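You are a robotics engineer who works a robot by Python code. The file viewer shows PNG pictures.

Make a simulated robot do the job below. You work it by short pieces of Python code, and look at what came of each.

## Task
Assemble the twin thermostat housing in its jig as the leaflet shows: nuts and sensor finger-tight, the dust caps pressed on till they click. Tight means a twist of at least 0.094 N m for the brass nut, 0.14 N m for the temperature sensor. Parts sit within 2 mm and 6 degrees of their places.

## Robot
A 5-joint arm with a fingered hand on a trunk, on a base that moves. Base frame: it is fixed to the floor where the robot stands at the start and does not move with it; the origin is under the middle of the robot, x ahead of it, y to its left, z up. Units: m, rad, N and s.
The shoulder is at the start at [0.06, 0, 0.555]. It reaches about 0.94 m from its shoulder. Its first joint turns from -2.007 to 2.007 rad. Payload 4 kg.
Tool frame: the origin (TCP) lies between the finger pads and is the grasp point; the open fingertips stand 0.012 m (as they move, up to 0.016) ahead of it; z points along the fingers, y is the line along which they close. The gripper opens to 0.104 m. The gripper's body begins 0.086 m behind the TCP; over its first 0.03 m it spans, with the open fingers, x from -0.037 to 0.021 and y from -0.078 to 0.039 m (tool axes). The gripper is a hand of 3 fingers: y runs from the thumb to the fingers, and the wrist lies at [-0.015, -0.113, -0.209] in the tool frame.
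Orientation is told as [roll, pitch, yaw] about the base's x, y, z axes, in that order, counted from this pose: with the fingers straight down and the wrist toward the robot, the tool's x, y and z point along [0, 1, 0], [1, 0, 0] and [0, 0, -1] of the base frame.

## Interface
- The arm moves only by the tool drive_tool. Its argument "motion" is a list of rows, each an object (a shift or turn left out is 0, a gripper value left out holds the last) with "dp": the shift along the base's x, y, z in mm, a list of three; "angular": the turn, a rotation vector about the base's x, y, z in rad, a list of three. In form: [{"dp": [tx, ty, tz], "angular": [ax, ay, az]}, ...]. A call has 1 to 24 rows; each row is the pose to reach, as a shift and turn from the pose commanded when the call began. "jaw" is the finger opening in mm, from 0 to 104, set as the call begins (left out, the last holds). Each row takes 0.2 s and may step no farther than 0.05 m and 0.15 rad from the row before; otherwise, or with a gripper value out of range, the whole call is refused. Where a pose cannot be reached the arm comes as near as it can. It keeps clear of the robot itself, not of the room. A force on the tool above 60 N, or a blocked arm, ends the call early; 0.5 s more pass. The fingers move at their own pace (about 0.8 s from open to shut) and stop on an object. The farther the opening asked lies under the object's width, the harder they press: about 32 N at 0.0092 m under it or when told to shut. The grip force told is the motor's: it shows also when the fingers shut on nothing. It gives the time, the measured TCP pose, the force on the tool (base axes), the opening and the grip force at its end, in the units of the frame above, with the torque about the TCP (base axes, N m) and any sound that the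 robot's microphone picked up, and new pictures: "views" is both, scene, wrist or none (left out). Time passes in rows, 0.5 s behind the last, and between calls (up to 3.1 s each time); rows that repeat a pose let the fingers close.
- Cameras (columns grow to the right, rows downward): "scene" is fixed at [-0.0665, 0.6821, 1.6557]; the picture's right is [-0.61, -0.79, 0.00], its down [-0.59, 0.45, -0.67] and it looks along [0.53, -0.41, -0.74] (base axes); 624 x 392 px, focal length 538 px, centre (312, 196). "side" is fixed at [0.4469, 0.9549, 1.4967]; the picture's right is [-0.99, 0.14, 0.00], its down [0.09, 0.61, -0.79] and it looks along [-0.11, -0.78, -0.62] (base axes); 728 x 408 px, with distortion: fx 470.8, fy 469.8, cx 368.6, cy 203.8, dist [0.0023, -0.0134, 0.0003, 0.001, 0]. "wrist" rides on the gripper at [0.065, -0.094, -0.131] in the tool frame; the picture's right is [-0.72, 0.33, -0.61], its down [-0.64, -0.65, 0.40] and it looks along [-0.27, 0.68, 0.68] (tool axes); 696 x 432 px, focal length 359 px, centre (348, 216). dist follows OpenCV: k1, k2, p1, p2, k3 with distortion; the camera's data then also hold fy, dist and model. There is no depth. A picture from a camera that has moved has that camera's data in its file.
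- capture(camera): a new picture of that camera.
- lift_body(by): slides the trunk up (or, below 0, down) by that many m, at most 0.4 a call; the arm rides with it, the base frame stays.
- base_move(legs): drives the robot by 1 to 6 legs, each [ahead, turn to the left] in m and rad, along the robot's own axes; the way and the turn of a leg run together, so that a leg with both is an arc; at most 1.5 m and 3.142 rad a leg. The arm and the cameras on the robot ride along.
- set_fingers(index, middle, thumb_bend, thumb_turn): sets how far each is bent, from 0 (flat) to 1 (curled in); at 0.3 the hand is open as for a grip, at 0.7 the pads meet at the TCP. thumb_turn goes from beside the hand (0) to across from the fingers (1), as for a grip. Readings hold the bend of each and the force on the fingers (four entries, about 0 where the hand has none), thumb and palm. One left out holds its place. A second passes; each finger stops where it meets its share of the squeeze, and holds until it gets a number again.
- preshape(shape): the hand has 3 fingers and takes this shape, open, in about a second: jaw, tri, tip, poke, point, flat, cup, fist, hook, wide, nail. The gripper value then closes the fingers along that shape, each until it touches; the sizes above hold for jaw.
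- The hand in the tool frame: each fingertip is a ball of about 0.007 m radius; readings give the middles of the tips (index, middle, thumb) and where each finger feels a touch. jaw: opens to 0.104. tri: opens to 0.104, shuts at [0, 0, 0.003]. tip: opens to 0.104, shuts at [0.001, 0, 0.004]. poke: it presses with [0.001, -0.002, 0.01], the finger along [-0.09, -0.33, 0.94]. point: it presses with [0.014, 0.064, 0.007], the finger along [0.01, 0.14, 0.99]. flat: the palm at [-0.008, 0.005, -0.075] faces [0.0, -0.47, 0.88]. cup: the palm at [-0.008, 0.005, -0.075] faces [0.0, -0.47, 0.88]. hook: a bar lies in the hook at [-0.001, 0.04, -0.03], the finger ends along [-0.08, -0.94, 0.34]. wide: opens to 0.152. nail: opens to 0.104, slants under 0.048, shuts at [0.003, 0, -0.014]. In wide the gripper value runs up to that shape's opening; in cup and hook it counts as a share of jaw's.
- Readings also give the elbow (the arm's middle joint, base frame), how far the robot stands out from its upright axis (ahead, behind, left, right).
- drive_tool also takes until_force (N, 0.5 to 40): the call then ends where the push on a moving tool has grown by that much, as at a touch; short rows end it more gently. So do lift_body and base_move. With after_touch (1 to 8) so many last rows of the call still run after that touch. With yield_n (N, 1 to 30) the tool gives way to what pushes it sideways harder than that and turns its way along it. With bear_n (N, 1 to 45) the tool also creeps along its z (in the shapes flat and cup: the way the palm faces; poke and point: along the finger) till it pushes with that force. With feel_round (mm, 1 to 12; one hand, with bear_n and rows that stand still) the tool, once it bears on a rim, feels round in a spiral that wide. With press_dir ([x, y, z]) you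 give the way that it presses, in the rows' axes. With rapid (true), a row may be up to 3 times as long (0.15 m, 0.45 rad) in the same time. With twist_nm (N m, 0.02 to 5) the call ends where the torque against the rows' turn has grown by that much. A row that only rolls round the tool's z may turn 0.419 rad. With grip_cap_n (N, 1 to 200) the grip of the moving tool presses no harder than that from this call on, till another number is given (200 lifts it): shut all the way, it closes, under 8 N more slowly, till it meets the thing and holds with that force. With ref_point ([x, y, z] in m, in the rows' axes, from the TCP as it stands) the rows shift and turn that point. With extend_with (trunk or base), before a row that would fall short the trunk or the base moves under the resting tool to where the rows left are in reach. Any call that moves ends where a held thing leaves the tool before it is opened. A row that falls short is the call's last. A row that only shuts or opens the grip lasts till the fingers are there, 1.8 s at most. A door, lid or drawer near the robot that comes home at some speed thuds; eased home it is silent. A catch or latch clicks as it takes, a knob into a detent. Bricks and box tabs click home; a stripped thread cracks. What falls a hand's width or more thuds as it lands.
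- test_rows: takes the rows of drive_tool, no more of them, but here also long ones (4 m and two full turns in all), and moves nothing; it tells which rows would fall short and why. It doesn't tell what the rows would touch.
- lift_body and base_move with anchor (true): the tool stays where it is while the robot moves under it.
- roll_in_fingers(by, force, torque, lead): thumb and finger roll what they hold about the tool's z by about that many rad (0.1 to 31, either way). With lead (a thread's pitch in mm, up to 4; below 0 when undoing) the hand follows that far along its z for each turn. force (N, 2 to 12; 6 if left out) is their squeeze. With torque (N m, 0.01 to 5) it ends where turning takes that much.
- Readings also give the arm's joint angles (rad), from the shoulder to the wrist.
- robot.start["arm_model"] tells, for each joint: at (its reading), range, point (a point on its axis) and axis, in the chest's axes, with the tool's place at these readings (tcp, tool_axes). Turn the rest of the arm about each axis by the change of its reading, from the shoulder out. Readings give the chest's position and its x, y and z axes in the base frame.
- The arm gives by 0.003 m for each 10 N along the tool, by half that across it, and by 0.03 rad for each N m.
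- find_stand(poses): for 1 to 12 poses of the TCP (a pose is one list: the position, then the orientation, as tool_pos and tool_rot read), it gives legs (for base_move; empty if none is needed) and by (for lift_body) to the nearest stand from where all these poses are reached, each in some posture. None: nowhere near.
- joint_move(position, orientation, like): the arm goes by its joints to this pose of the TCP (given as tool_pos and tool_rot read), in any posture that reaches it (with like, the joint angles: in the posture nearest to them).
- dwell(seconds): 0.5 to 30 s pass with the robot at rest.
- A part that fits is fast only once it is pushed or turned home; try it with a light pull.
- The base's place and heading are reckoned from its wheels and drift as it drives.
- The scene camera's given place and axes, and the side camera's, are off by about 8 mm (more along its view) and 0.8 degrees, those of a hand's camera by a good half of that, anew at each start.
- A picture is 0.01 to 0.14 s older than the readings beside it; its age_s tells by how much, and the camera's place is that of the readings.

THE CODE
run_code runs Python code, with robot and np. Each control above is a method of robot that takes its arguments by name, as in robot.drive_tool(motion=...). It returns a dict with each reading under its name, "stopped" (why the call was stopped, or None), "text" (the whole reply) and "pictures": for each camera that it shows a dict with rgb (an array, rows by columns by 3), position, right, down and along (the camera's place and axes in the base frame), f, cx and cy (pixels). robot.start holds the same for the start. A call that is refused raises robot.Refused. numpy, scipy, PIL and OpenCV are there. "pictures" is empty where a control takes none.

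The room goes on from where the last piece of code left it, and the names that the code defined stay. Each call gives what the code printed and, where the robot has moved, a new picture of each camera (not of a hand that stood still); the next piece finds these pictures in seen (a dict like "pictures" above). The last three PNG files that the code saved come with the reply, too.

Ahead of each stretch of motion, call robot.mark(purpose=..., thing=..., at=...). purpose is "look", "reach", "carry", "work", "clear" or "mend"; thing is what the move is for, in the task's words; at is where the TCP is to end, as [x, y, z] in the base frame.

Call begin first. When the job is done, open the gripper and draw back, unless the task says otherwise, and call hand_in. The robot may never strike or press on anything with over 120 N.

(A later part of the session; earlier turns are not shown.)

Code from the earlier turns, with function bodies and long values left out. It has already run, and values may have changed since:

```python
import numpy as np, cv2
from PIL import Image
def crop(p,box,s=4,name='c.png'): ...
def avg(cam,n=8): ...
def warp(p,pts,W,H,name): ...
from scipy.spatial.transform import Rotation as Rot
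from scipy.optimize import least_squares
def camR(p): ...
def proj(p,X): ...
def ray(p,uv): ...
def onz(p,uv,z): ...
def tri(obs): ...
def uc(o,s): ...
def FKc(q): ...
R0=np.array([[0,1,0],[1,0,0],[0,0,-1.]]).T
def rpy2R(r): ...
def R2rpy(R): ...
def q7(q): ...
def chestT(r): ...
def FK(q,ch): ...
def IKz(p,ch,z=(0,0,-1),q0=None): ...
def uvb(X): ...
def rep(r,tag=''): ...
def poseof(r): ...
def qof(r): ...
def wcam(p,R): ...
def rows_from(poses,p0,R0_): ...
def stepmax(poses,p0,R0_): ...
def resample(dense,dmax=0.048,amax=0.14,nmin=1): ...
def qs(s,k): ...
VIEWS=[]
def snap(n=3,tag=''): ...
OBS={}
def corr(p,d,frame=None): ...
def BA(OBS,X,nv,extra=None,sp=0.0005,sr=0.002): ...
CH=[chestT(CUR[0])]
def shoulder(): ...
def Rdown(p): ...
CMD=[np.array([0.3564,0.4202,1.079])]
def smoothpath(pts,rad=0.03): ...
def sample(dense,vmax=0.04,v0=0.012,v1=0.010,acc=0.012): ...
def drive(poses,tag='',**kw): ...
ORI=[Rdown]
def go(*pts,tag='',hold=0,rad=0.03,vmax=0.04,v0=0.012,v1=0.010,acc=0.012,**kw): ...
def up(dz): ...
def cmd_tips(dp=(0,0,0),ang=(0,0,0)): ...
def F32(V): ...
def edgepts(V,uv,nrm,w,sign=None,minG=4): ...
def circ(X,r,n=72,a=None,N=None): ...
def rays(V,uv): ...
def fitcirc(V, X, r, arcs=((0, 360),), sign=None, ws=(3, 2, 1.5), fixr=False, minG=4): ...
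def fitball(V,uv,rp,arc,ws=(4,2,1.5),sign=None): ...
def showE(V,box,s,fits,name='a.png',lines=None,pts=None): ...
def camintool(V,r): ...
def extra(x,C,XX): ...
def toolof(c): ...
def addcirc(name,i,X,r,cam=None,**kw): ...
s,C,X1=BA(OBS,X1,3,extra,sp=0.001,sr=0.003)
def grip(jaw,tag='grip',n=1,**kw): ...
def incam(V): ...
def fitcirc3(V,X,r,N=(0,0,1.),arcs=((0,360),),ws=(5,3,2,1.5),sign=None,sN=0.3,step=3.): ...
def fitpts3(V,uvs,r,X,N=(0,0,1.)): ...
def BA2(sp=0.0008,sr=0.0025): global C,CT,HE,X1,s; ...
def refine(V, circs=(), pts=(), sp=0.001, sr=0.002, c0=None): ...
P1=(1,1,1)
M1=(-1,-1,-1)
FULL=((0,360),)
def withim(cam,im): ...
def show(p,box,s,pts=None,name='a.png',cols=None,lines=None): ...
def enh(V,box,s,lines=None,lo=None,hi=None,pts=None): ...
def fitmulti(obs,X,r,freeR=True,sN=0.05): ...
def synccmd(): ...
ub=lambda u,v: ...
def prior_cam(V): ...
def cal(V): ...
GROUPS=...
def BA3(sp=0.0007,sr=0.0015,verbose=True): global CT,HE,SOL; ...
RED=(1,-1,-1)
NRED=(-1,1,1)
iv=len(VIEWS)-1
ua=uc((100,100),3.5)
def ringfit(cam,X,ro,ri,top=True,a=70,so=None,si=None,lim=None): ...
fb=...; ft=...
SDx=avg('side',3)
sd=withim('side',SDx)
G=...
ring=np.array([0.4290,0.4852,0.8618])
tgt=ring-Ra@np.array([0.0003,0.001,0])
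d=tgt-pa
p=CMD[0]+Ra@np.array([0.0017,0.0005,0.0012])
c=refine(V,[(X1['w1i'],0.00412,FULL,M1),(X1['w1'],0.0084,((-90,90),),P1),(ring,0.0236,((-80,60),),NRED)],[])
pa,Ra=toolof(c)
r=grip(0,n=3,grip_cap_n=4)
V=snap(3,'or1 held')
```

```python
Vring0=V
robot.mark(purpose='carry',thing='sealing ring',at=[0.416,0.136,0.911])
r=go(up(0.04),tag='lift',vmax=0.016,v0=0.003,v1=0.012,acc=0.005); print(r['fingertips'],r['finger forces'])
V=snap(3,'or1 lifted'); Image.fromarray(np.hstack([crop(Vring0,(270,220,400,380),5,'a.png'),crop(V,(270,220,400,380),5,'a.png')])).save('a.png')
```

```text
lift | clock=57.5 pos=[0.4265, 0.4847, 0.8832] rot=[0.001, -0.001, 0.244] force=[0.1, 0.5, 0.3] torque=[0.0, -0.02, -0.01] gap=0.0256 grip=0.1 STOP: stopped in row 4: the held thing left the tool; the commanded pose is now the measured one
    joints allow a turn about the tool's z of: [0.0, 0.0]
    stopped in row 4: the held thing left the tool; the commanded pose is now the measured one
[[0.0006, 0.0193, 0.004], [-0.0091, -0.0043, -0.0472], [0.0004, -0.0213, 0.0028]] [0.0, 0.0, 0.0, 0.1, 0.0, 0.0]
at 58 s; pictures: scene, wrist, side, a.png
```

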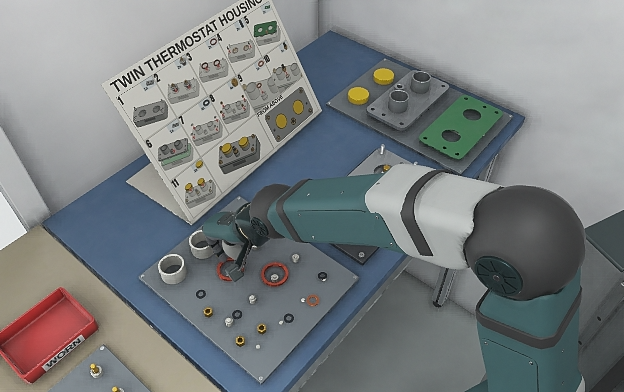

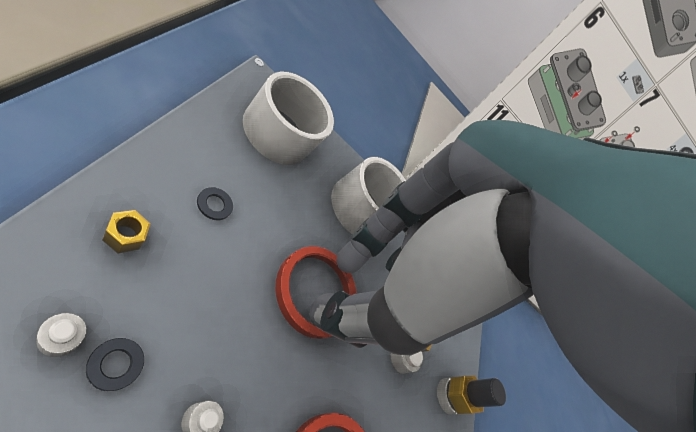

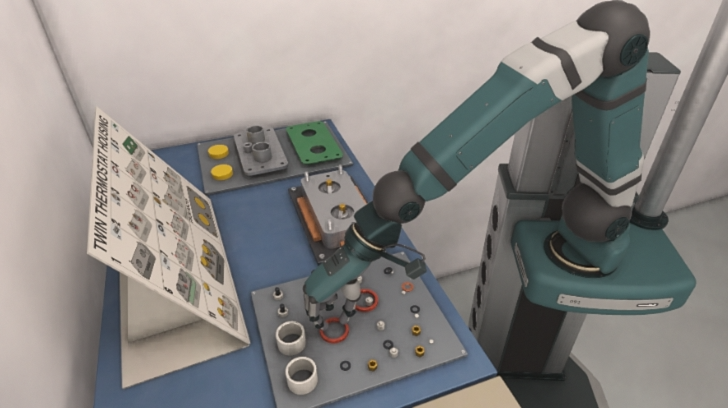

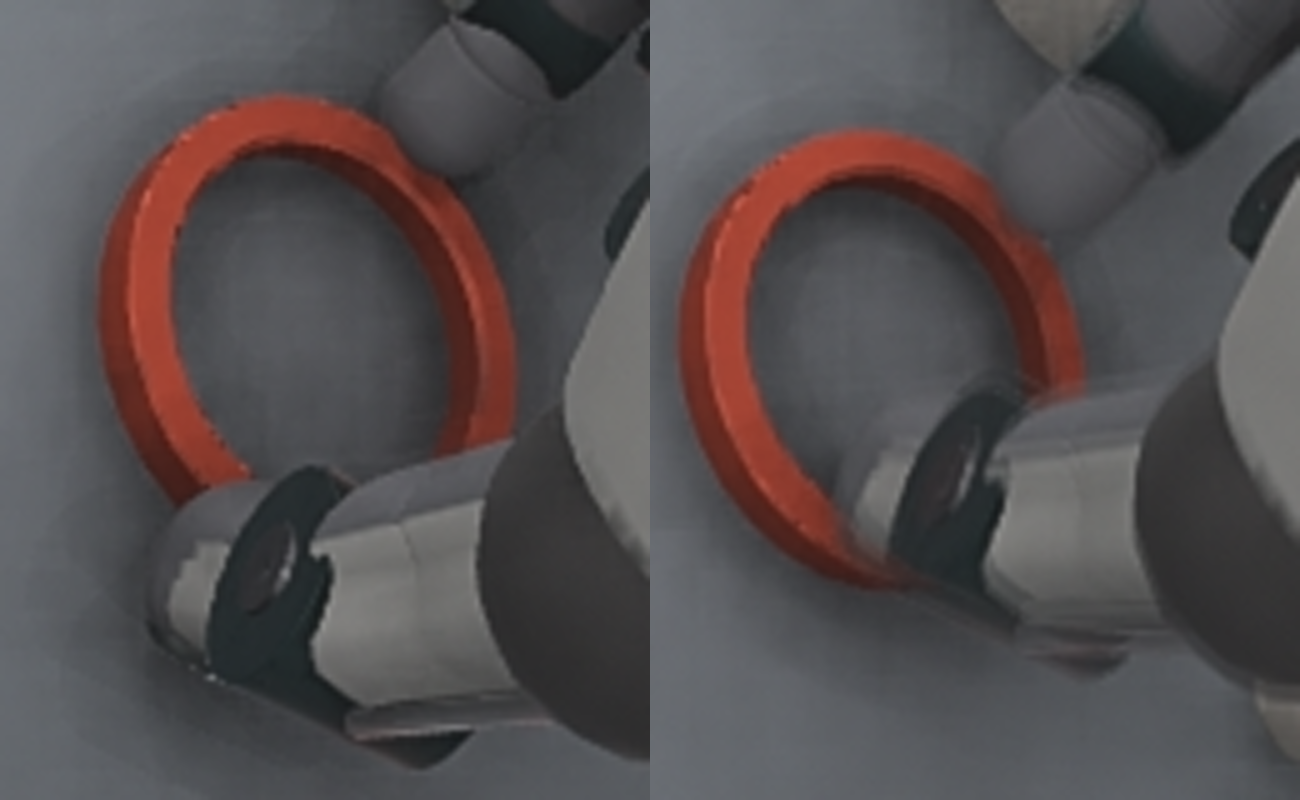

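```python
robot.mark(purpose='mend',thing='sealing ring',at=[0.428,0.485,0.858])
r=go(np.r_[CMD[0][:2],0.905],tag='rise',vmax=0.015,v0=0.008,v1=0.008,jaw=45)
r=rep(robot.preshape(shape='nail'),'nail'); print(r['fingertips'],r['bend'])
r=go(np.r_[CMD[0][:2],0.893],tag='lower',vmax=0.004,v0=0.001,v1=0.003,acc=0.002,jaw=52,hold=1); print(r['fingertips'],r['bend'])
V=snap(3,'nail52'); c=cal(V); crop(V,(240,180,440,400),5,'a.png')
SDx=avg('side',3); sd=withim('side',SDx); pa,Ra=toolof(c)
G=[proj(sd,np.array([pa+Ra@[0.002,y,z] for z in (-0.06,0.01)])) for y in (-0.04,-0.02,0,0.02,0.04)]+[proj(sd,np.array([pa+Ra@[0.002,y,z] for y in (-0.05,0.05)])) for z in (0.01,-0.01,-0.03)]
show(sd,(280,260,380,350),11,proj(sd,pa+np.array(r['fingertips'])@Ra.T),'b.png',lines=G);
```

```text
rise | clock=59.0 pos=[0.427, 0.484, 0.905] rot=[0.001, -0.002, 0.244] force=[0.5, -0.8, -1.0] torque=[-0.02, -0.01, 0.0] gap=0.0423 grip=0.1  
    joints allow a turn about the tool's z of: [0.0, 0.0]
nail | clock=59.9 pos=[0.4271, 0.4841, 0.9047] rot=[0.001, -0.002, 0.244] force=[0.2, 0.2, 0.2] torque=[0.01, 0.0, 0.01] gap=0.1038 grip=0.1  
[[0.0004, 0.0582, 0.0024], [-0.0087, -0.0025, -0.0475], [0.0003, -0.0593, 0.0021]] [0.31, 0.93, 0.3, 0.97]
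lower | clock=61.3 pos=[0.4259, 0.4853, 0.893] rot=[0.001, -0.002, 0.244] force=[0.6, -0.1, 0.4] torque=[-0.01, -0.01, 0.0] gap=0.0538 grip=0.1  
    joints allow a turn about the tool's z of: [0.0, 0.0]
[[0.0, 0.0303, -0.0114], [-0.0085, -0.0026, -0.0483], [0.0, -0.0345, -0.0095]] [0.59, 0.94, 0.38, 1.0]
at 61 s; pictures: scene, wrist, side, a.png, b.png
```

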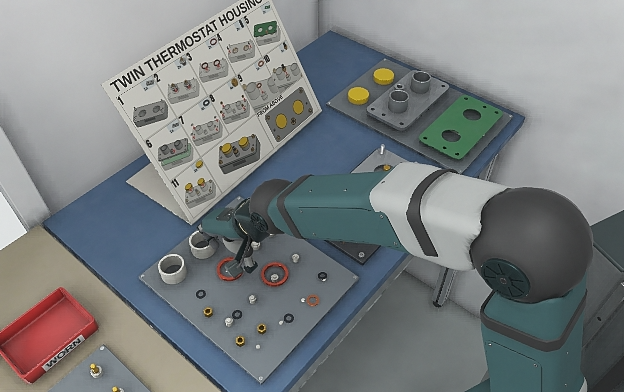

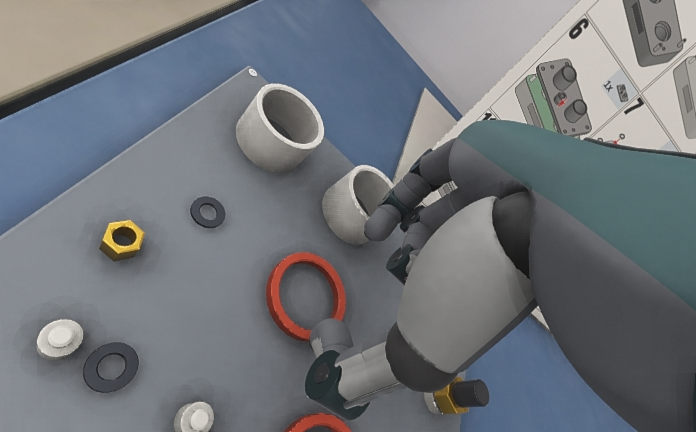

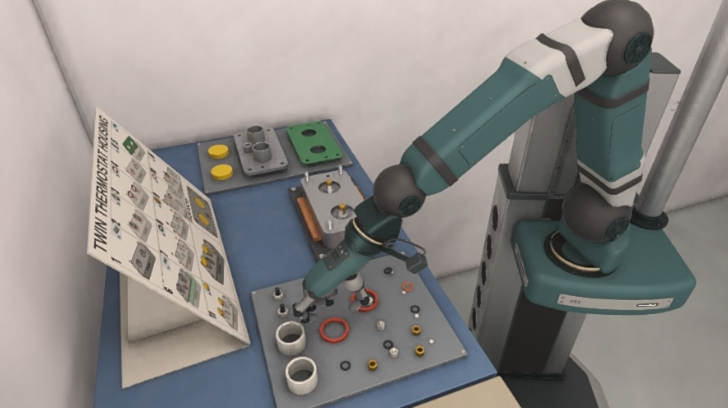

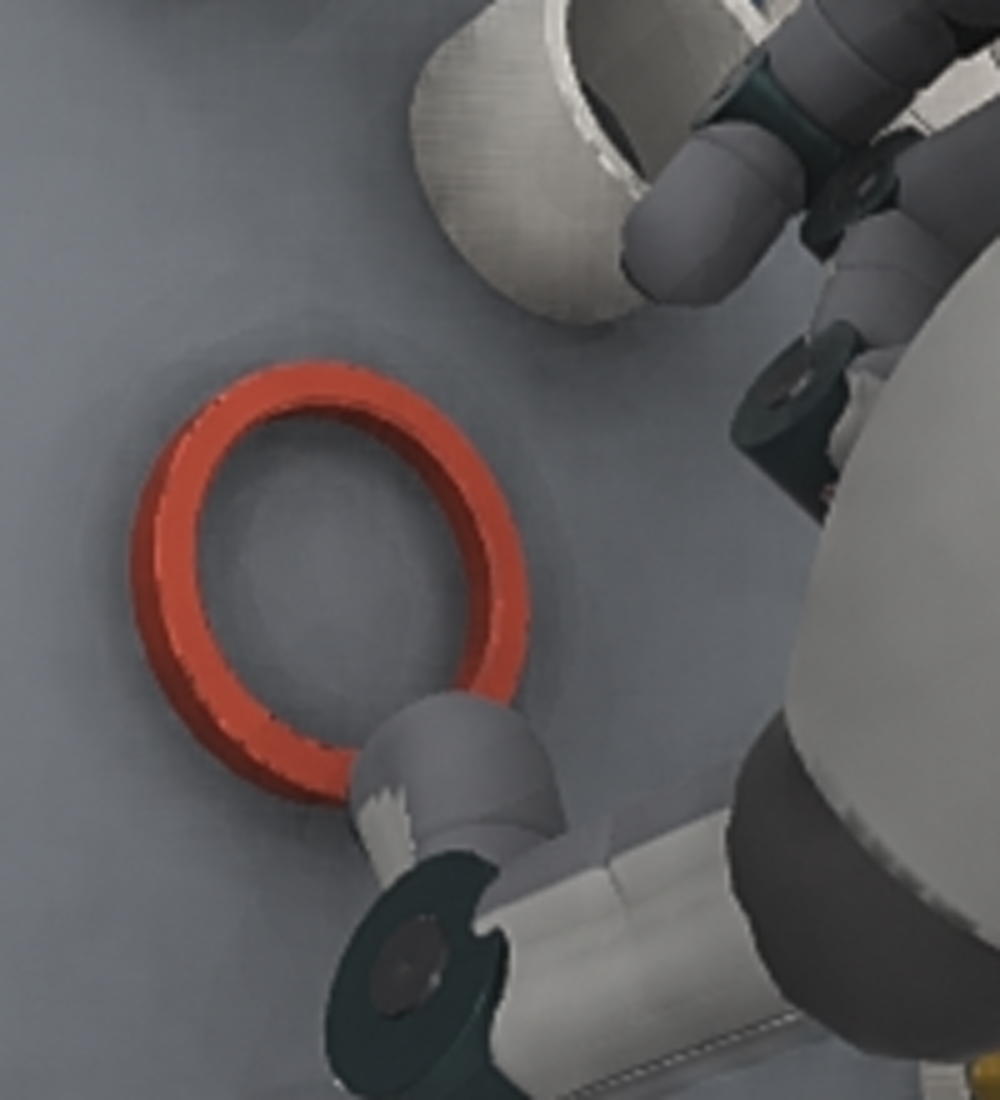

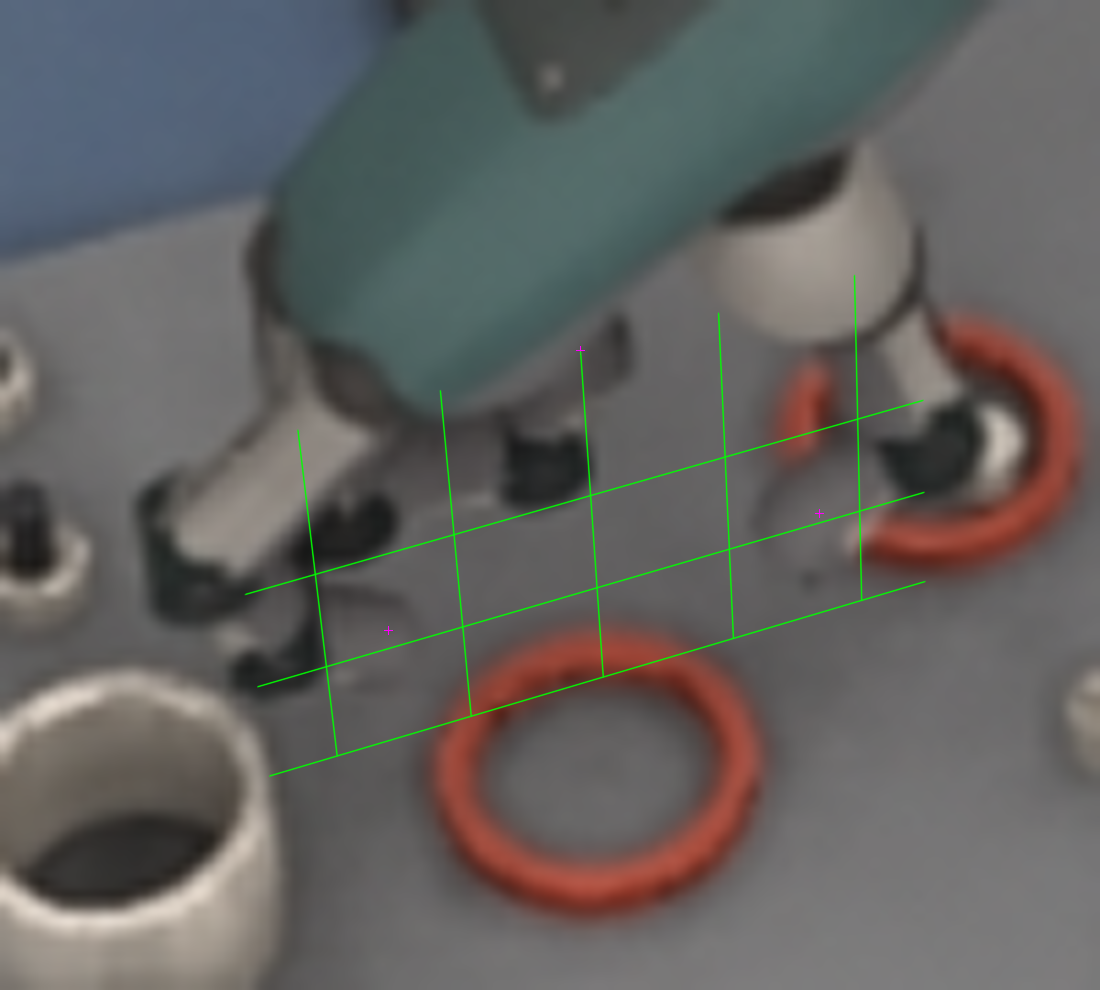

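```python
ring2=np.array([0.3722,0.4283,0.8618])
robot.mark(purpose='reach',thing='sealing ring',at=[0.373,0.428,0.855])
tp=ring2+Rdown(ring2)@np.array([0,0.001,0]); tp[2]=0.872
r=go(np.r_[tp[:2],0.888],tp,tag='hover or2',jaw=49,v0=0.008,v1=0.004,acc=0.008,hold=1); print(CMD[0],r['fingertips'],r['bend'])
V=snap(3,'or2'); c=cal(V); iv=len(VIEWS)-1; C[iv]=c
show(c,(0,60,460,432),3,proj(c,np.array(list(X1.values()))),'a.png');
```

```text
hover or2 | clock=62.9 pos=[0.3728, 0.428, 0.8716] rot=[0.001, -0.001, 0.148] force=[-0.4, 0.9, -0.1] torque=[0.02, -0.01, 0.02] gap=0.0496 grip=0.1  
    joints allow a turn about the tool's z of: [0.0, 0.0]
[0.3732 0.4285 0.872 ] [[0.0009, 0.0322, -0.0133], [-0.0085, -0.0026, -0.0483], [0.0005, -0.0321, -0.013]] [0.59, 0.93, 0.38, 1.0]
at 63 s; pictures: scene, wrist, side, a.png
```

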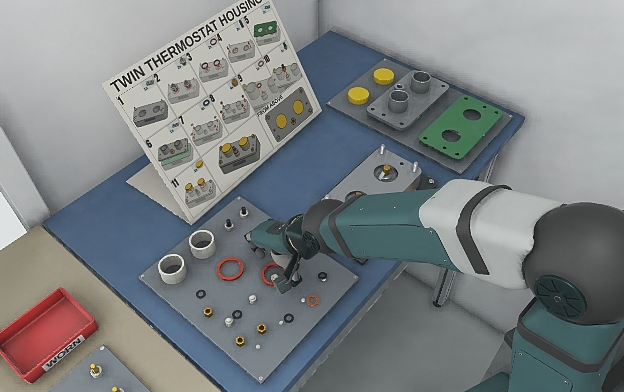

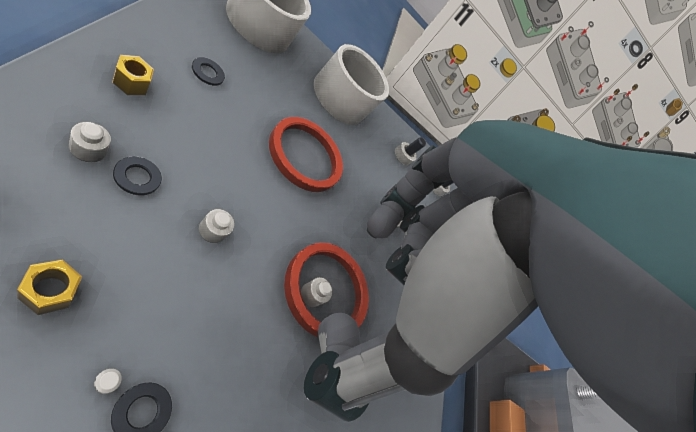

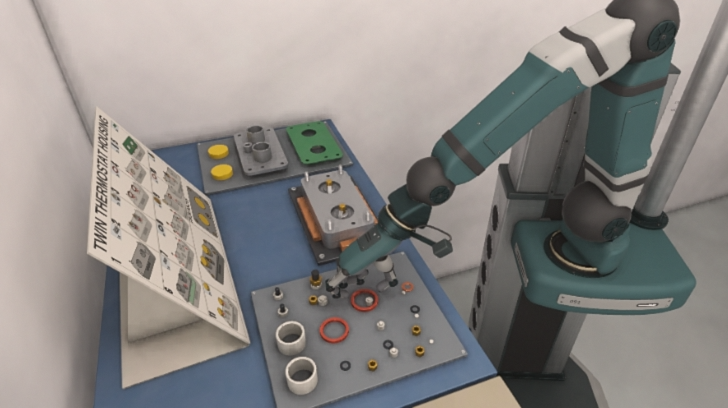

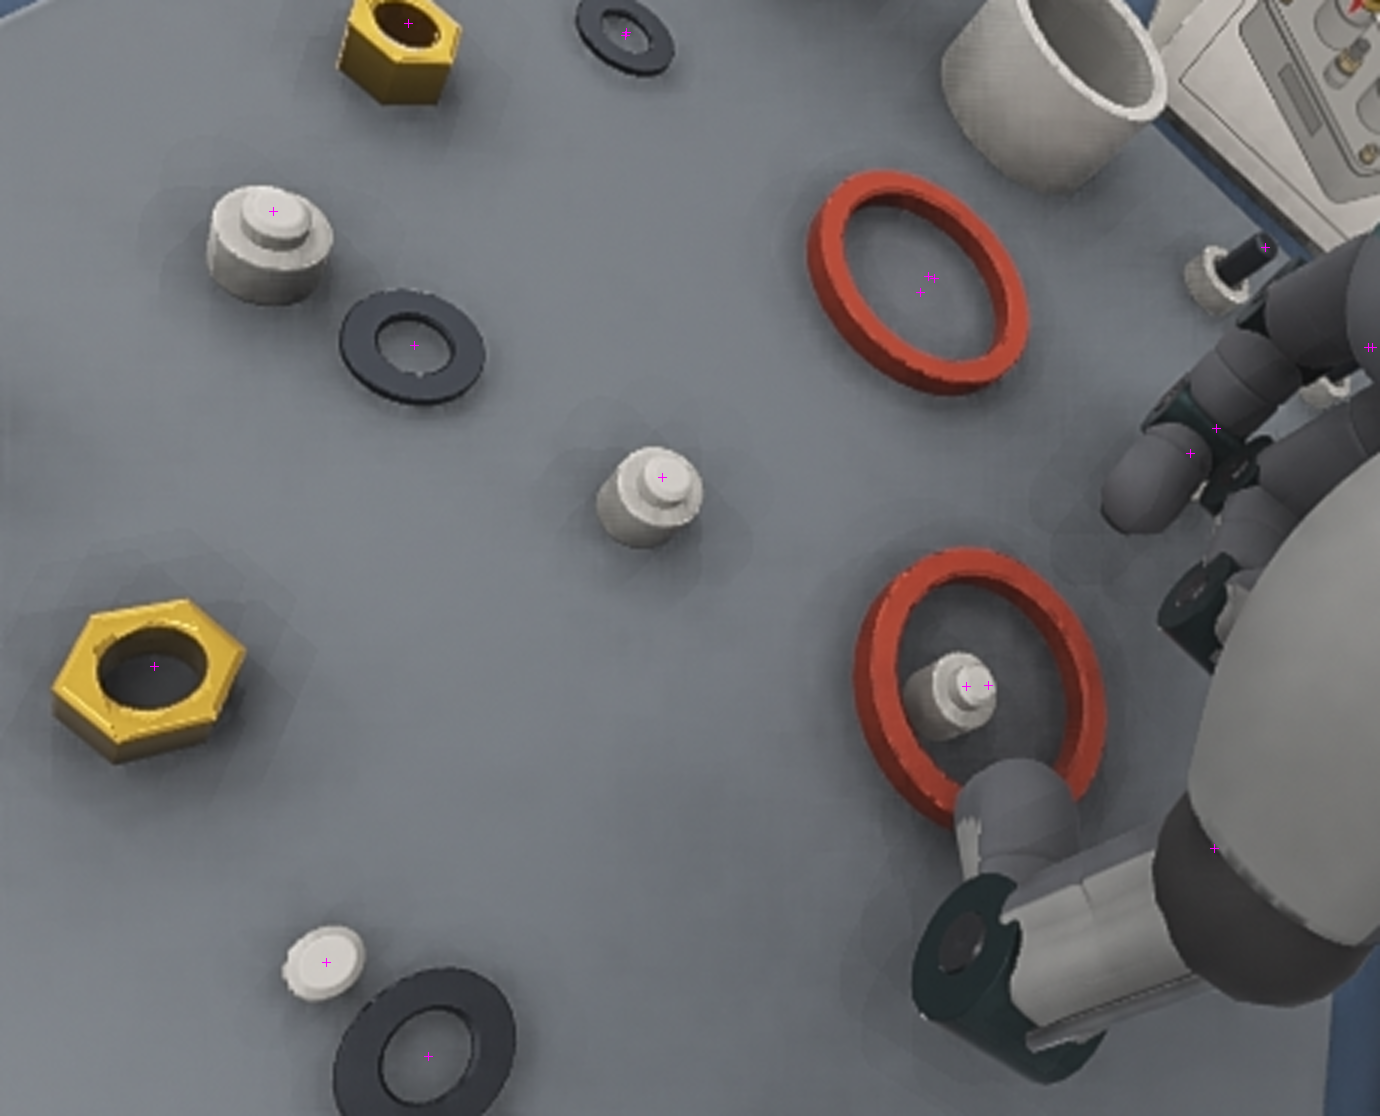

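```python
ua=uc((0,60),3)
for k,uv in {'n1':(408,23),'pE':(274,210),'pD':(667,476),'pC':(974,685),'n3':(153,667),'q2':(326,961),'dw2top':(1264,246)}.items(): OBS[k].append((iv,ua(*uv)))
addcirc('w1i',iv,X1['w1i'],0.0042,sign=M1)
for k in ('w2','w3'):
    for i in ([0,iv]+([16] if k=='w2' else [])): 
        f=addcirc(k+'i',i,np.r_[X1[k][:2],0.8573],0.0042,sign=M1); fo=fitcirc(C[i],np.r_[X1[k][:2],0.858],0.0084,arcs=((-70,70),),sign=P1); print('   outer',fo['r'])
GROUPS.append(('w1i','w2i','w3i'))
BA3()
ft=ringfit(C[iv],ring2,0.0235,0.0187,True,75,NRED,RED); fb=ringfit(C[iv],ring2-[0,0,0.0052],0.0235,0.0187,False,75,NRED,RED); print(ft['X'],ft['ro'],ft['ri'],fb['X'],fb['ro'],fb['ri'])
f1=ringfit(C[iv],ring,0.0235,0.0187,True,85,NRED,RED); print('ring1',f1['X']); ring=f1['X']
ring2=np.r_[(ft['X'][:2]+fb['X'][:2])/2,0.8618]; pa,Ra=toolof(C[iv]); print(pa,CMD[0],Ra.T@(ring2-pa))
d=ring2-Ra@np.array([0.0007,0.0003,0])-pa; d[2]=0.8567-0.004+0.003-pa[2]; print(d); p=CMD[0].copy()
r=go(p+[d[0],d[1],-0.005],p+d,tag='down',vmax=0.006,v0=0.005,v1=0.003,acc=0.002)
r=drive([(CMD[0],CMD[1])]*4,'press',bear_n=3); print(r['fingertips'],r['finger forces'])
V=snap(3,'or2 nails down'); crop(V,(260,190,420,400),5,'a.png');
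```

```text
w1i 22 [0.415  0.552  0.8573] 3.88 0.13 90
w2i 0 [0.3441 0.522  0.8573] 4.07 0.06 90
   outer 0.008701670611971985
w2i 22 [0.3441 0.5221 0.8573] 4.06 0.1 90
   outer 0.008561102189910134
w2i 16 [0.3442 0.5221 0.8573] 4.22 0.04 90
   outer 0.008554710866864266
w3i 0 [0.2875 0.4567 0.8573] 4.15 0.08 90
   outer 0.008629239643882668
w3i 22 [0.2876 0.4568 0.8573] 4.23 0.05 90
   outer 0.008534313289227529
cost 63.8 HE [-0.0027  0.0029  0.0003 -0.0038 -0.0051  0.0037]
{0: [-0.7, 1.0, 0.5, -0.2, -0.5, 0.1], 1: [-0.2, 0.1, -0.6, 0.3, -0.2, -0.2], 2: [0.2, -0.3, 0.1, -0.1, 0.6, 0.4], 5: [0.0, 0.2, -0.2, 0.4, 0.2, -1.1], 9: [0.1, 0.6, 0.2, 0.2, -0.0, 1.1], 10: [-0.1, -0.0, -0.0, -0.0, 0.1, -0.2], 11: [0.7, -0.3, 0.5, -0.3, -0.3, 0.1], 14: [0.2, -0.5, -0.2, -0.0, -0.0, 0.6], 16: [-0.2, -0.4, 0.0, -0.3, -0.1, -0.4], 22: [0.0, 0.0, -0.2, 0.2, -0.2, -0.2]}
[0.3723 0.4284 0.8618] 23.48339689531637 18.744142047542358 [0.3721 0.4284 0.8566] 23.66135100160384 19.064083571534873
ring1 [0.428  0.4857 0.8618]
[0.3733 0.428  0.8723] [0.3732 0.4285 0.872 ] [ 0.0005 -0.0011  0.0105]
[-0.0013 -0.0004 -0.0166]
down | clock=63.9 pos=[0.3729, 0.4285, 0.8553] rot=[0.003, -0.001, 0.149] force=[0.2, -0.1, -0.2] torque=[0.01, -0.01, -0.02] gap=0.0496 grip=0.1  
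    joints allow a turn about the tool's z of: [0.0, 0.0]
press | clock=65.1 pos=[0.3722, 0.4273, 0.8525] rot=[0.001, -0.001, 0.149] force=[-0.6, -0.6, 4.4] torque=[-0.04, 0.06, 0.03] gap=0.0489 grip=0.0  
    mean force: [-0.25, -0.1, 1.39]
    touch: [[0.0043, 0.0286, -0.0049], -, [-0.0027, -0.0279, -0.0057]]
    joints allow a turn about the tool's z of: [0.0, 0.0]
[[0.0009, 0.0322, -0.0133], [-0.0085, -0.0026, -0.0483], [-0.0002, -0.0319, -0.0135]] [0.4, 0.0, 0.0, 0.0, 3.0, 0.1]
at 65 s; pictures: scene, wrist, side, a.png
```

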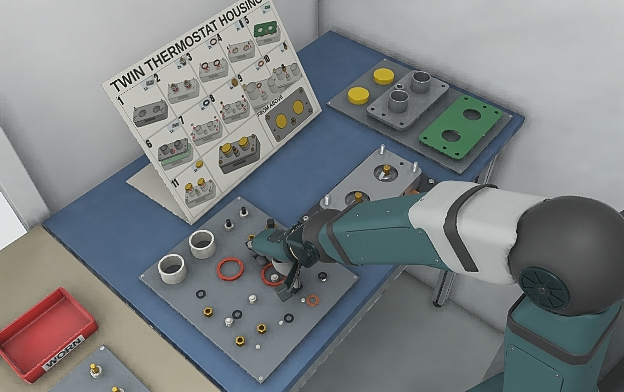

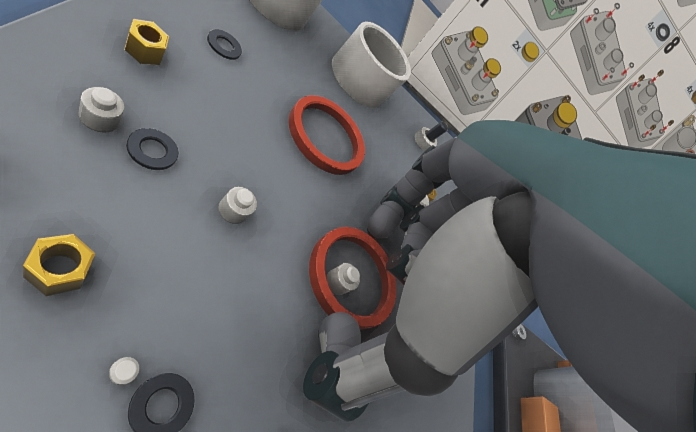

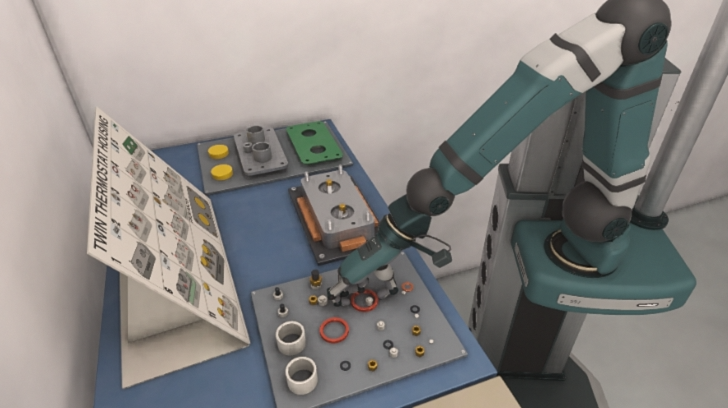

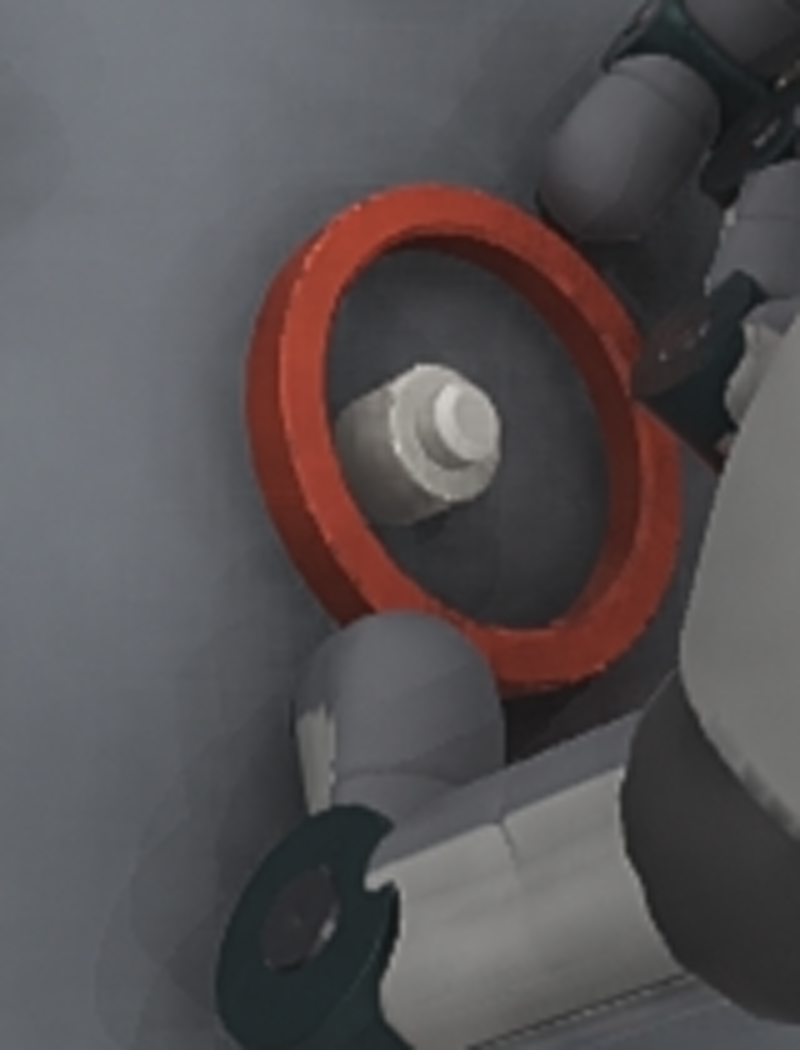

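```python
r=grip(0,n=2,grip_cap_n=5,bear_n=3)
Vring0=snap(3,'or2 held')
robot.mark(purpose='carry',thing='sealing ring',at=[0.416,0.136,0.895])
p=CMD[0].copy(); r=drive([(p+[0,0,z],CMD[1]) for z in (0.002,0.005,0.010,0.017)],'lift'); print(r['fingertips'],r['finger forces'])
V=snap(3,'or2 lifted'); Image.fromarray(np.hstack([crop(Vring0,(290,200,420,370),5,'a.png'),crop(V,(290,200,420,370),5,'a.png')])).save('a.png')
```

```text
grip | clock=66.0 pos=[0.3709, 0.4302, 0.852] rot=[0.001, -0.001, 0.149] force=[-0.1, -0.1, 1.6] torque=[0.03, 0.01, 0.01] gap=0.0425 grip=5.3  
    mean force: [-0.06, -0.14, 1.96]
    touch: [[0.0012, 0.0236, -0.0127], -, [0.002, -0.0233, -0.0125]]
    joints allow a turn about the tool's z of: [0.0, 0.0]
   tips [[0.0012, 0.0281, -0.0139], [-0.0096, -0.0035, -0.0503], [0.0016, -0.0297, -0.0149]] ff [4.2, 0.0, 0.0, 0.1, 5.1, 0.1]
lift | clock=67.2 pos=[0.3722, 0.4286, 0.8684] rot=[0.001, -0.001, 0.149] force=[0.5, -0.9, -0.7] torque=[0.0, -0.01, -0.02] gap=0.0424 grip=4.5  
    touch: [[0.0007, 0.0237, -0.0123], -, [0.0022, -0.0229, -0.0122]]
    joints allow a turn about the tool's z of: [0.0, 0.0]
[[0.0012, 0.0281, -0.0139], [-0.0093, -0.0029, -0.0567], [0.0016, -0.0297, -0.0149]] [3.7, 0.1, 0.0, 0.0, 3.7, 0.0]
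at 67 s; pictures: scene, wrist, side, a.png
```

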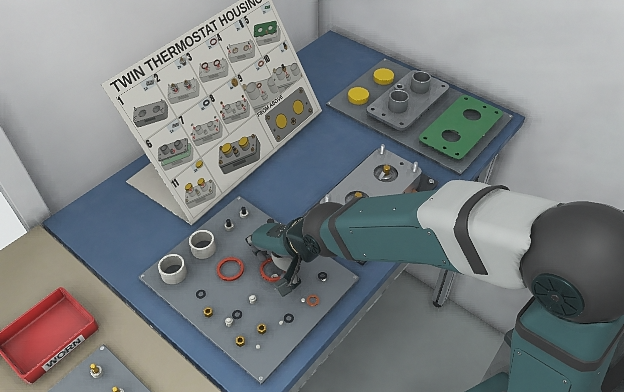

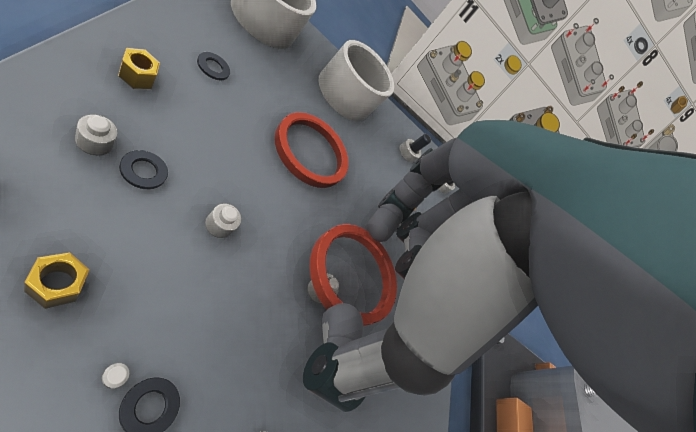

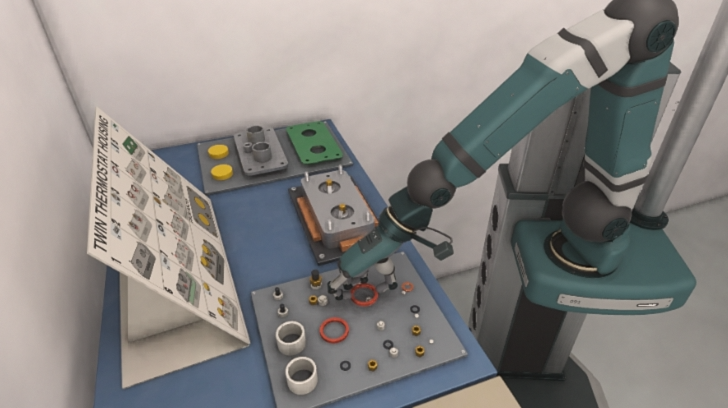

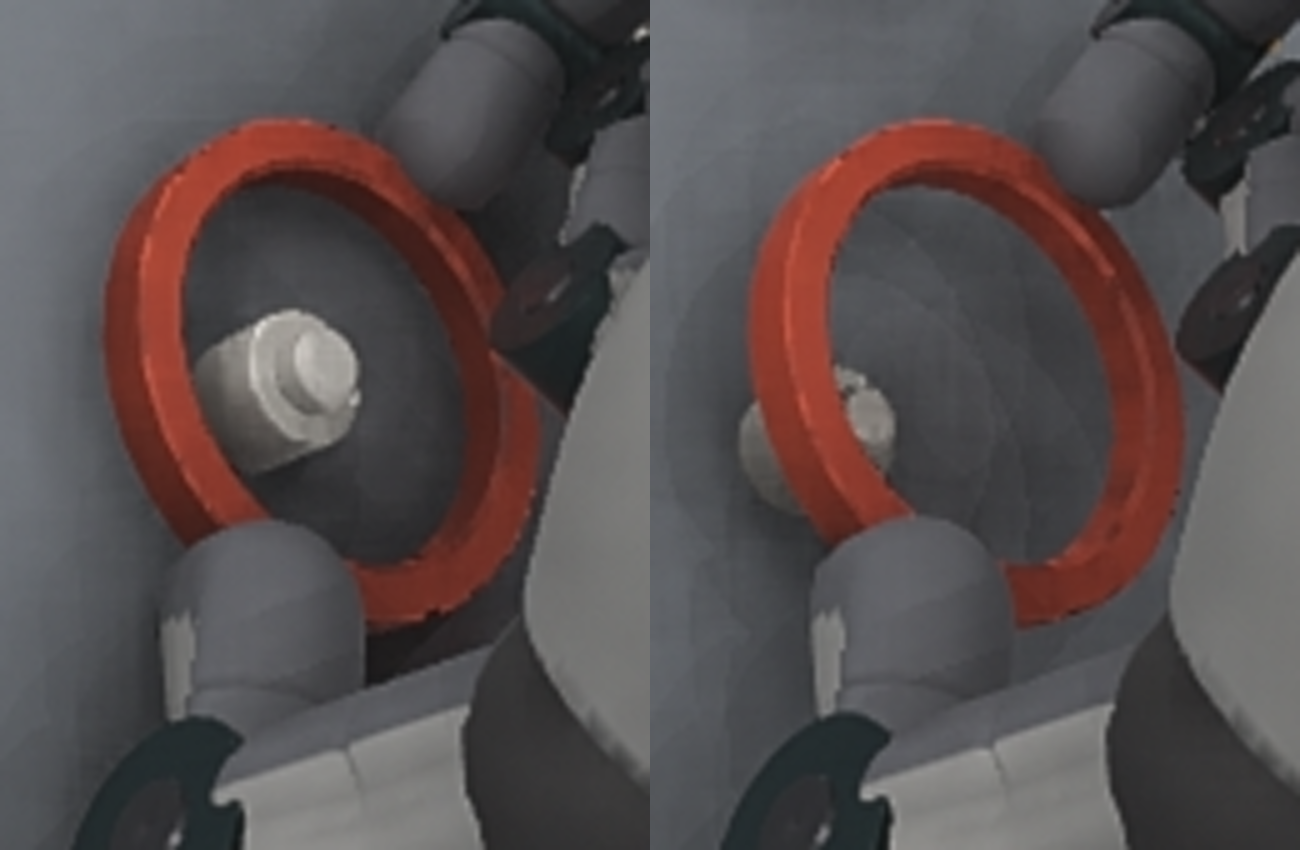

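```python
from scipy.optimize import brentq
p_,R_,pts_=FKc(q7([0,0.5,1.2,0.796,0])); WR=R_.T@(pts_[3]-p_); AX=R_.T@(pts_[4]-pts_[3]); AX/=np.linalg.norm(AX); print(WR,AX)
def Rgl(g,lam,pit=0): return Rot.from_rotvec([0,0,g]).as_matrix()@R0@Rot.from_rotvec([pit,0,0]).as_matrix()@Rot.from_rotvec([0,lam,0]).as_matrix()
def plane_err(p,R): a=(np.array(p)+R@WR-shoulder())[:2]; b=(R@AX)[:2]; return a[0]*b[1]-a[1]*b[0]
def Ryaw(p,g,pit=0): return Rgl(g,brentq(lambda l:plane_err(p,Rgl(g,l,pit)),-0.9,0.9),pit)
def yaw0(p): R=Rdown(p); return np.arctan2(R[1,1],R[0,1])
def Rpsi(p,psi): return Ryaw(p,yaw0(p)+psi)
PSI=[0.]
def gop(*pts,psi=None,tag='',hold=0,rad=0.03,vmax=0.04,v0=0.012,v1=0.010,acc=0.012,blend=(0.15,0.8),test=False,**kw):
    ps=sample(smoothpath([CMD[0]]+list(pts),rad),vmax,v0,v1,acc); a=PSI[0]; b=a if psi is None else psi; n=len(ps)
    w=np.clip(((np.arange(n)+1)/n-blend[0])/(blend[1]-blend[0]),0,1); w=w*w*(3-2*w)
    poses=[(p,Rpsi(p,a+(b-a)*x)) for p,x in zip(ps,w)]; poses+=[poses[-1]]*hold
    if test: print(len(poses),stepmax(poses,*CMD),robot.test_rows(motion=rows_from(poses,*CMD))['text']); return
    PSI[0]=b; return drive(poses,tag,**kw)
ORI[0]=lambda p:Rpsi(p,PSI[0])
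def ringfit3(cam,X,N,ro=0.02348,ri=0.01874,ao=((-75,-25),(15,40)),ai=((105,215),),h=0.0052,aob=((105,205),),aib=((-70,50),),sN=0.2):
    # top face: far outer + near inner edge; bottom face: near outer + far inner edge. N points from top to bottom
    X=np.array(X,float);N=np.array(N,float);N0=N.copy(); d=X-cam['position']
    for w in (4,3,2,1.5):
        e1=d-N*(d@N);e1/=np.linalg.norm(e1);e2=np.cross(e1,N); G=[]
        for arcs,r_,dz,sg in ((ao,ro,0,NRED),(ai,ri,0,RED),(aob,ro+0.00018,h,NRED),(aib,ri+0.00032,h,RED)):
            a=np.radians(np.concatenate([np.arange(x,y,3.) for x,y in arcs])); cc=lambda a:X+N*dz+r_*(np.cos(a)[:,None]*e1+np.sin(a)[:,None]*e2)
            uv=proj(cam,cc(a)); tg=proj(cam,cc(a+.01))-uv; n=np.c_[tg[:,1],-tg[:,0]]; n/=np.linalg.norm(n,axis=1)[:,None]; n*=np.sign(((uv-proj(cam,X+N*dz))*n).sum(1))[:,None]
            E,ok=edgepts(cam,uv,n,w,sg); G.append((E[ok],rays(cam,E[ok]),r_,dz))
        def un(x): NN=N0+[x[3],x[4],0]; return x[:3]*1e-3,NN/np.linalg.norm(NN)
        def f(x):
            XX,NN=un(x); res=[x[3:]/sN*0.1]
            for E,D,r_,dz in G:
                Xc=XX+NN*dz; Q=cam['position']+D*(((Xc-cam['position'])@NN)/(D@NN))[:,None]; res.append((np.linalg.norm(Q-Xc,axis=1)-r_)*1e3)
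            return np.concatenate(res)
        so=least_squares(f,np.r_[X*1e3,(N/N[2]*N0[2]-N0)[:2]],loss='cauchy',f_scale=0.15); X,N=un(so.x)
    return dict(X=X,N=N,E=np.vstack([g[0] for g in G]),uv=proj(cam,X)[0],mad=np.median(abs(so.fun)))
kw=dict(ao=((-110,-60),(10,70)),ai=((140,260),),aob=((150,260),),aib=((-80,75),))
fs=[]
for VV in (VIEWS[-3],Vring0,V):
    f=ringfit3(incam(VV),(0.001,0,-0.0105),(0,0,1.)); print(f['X'],f['N'],f['mad']); fs.append(f)
showE(incam(V),(290,200,420,370),6,[f],'a.png')
for psi in (0,0.17,0.2):
    p=X1['boreR'].copy(); R=Rpsi(p,psi); print(psi,R2rpy(R),[np.round(R.T@(X1[k]-p)*1e3,1) for k in('studFR','studNR')])
```

```text
[-0.015  -0.1135 -0.2092] [0.     0.6024 0.7982]
[ 0.0003 -0.0001 -0.0094] [-0.0049 -0.0047  1.    ] 0.07560287606491953
[ 0.0007  0.0011 -0.0103] [-0.0042 -0.0017  1.    ] 0.08412408017931944
[ 0.0004  0.0018 -0.009 ] [-0.0192  0.0046  0.9998] 0.08883661234873087
0 [-0.0001  0.     -0.4379] [array([ -8. ,  55.5, -22.3]), array([-56.6,  -4.8, -22.3])]
0.17 [-0.1193  0.     -0.2679] [array([-19.8,  53.3, -20.1]), array([-57.2, -14.4, -15.6])]
0.2 [-0.1409  0.     -0.2379] [array([-21.8,  52.8, -19.4]), array([-57.1, -16. , -14.4])]
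at 67 s; pictures: a.png
```

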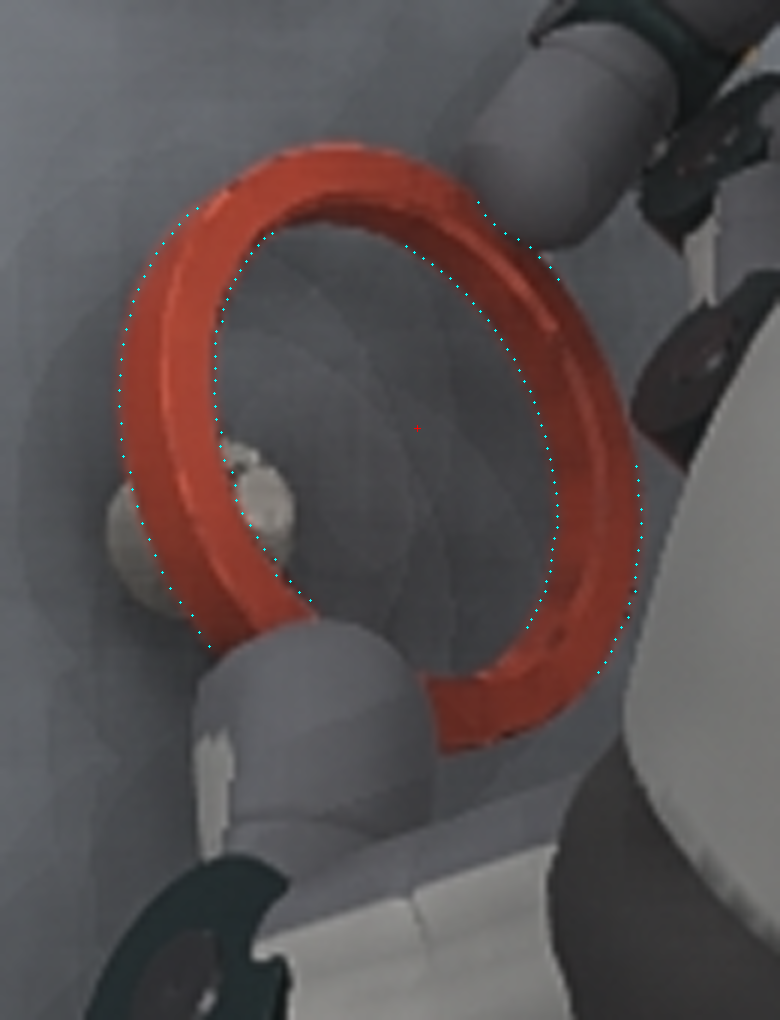

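```python
RK=dict(ao=((-95,-15),(50,85)),ai=((105,215),),aob=((105,205),),aib=((-70,70),))
f=ringfit3(incam(V),f['X'],f['N'],**RK); print(f['X'],f['N'],f['mad']); ringT=f['X']+f['N']*0.0052
B=X1['boreR']; tp=B+[0,0,0.007]-Rpsi(B,0.17)@ringT
pts=[np.r_[CMD[0][:2],0.945],np.r_[tp[:2],0.945],tp]
gop(*pts,psi=0.17,test=True,v0=0.008,v1=0.003,acc=0.008,rad=0.02,vmax=0.035)
r=gop(*pts,psi=0.17,tag='ring over R',v0=0.008,v1=0.003,acc=0.008,rad=0.02,vmax=0.035,blend=(0.25,0.7),hold=1); print(CMD[0],r['fingertips'],r['finger forces'],r['joint angles'])
V=snap(3,'ring over R'); crop(V,(260,190,440,400),5,'a.png');
```

```text
[ 0.0006  0.0013 -0.0095] [-0.0115  0.0042  0.9999] 0.08327569192092404
15 (np.float64(0.03430523892368352), 0.05931501245556662) every row is in reach
fingertips at the last pose, as now bent (base frame): [[0.443, 0.128, 0.915], [0.413, 0.132, 0.958], [0.389, 0.144, 0.915]]
ring over R | clock=70.8 pos=[0.4168, 0.1338, 0.901] rot=[-0.118, -0.002, -0.276] force=[0.3, -0.1, -0.7] torque=[0.0, 0.01, 0.01] gap=0.0422 grip=5.0  
    touch: [[0.0003, 0.0243, -0.0085], -, [0.0026, -0.0224, -0.0115]]
    joints allow a turn about the tool's z of: [0.0, 0.0]
[0.4145 0.1352 0.9016] [[0.0012, 0.0281, -0.0139], [-0.0093, -0.0029, -0.0567], [0.0018, -0.0279, -0.0148]] [3.5, 0.1, 0.0, 0.0, 3.0, 0.0] [1.834, 0.188, 0.0, 1.984, 0.0, 0.312, -0.192]
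at 71 s; pictures: scene, wrist, side, a.png
```

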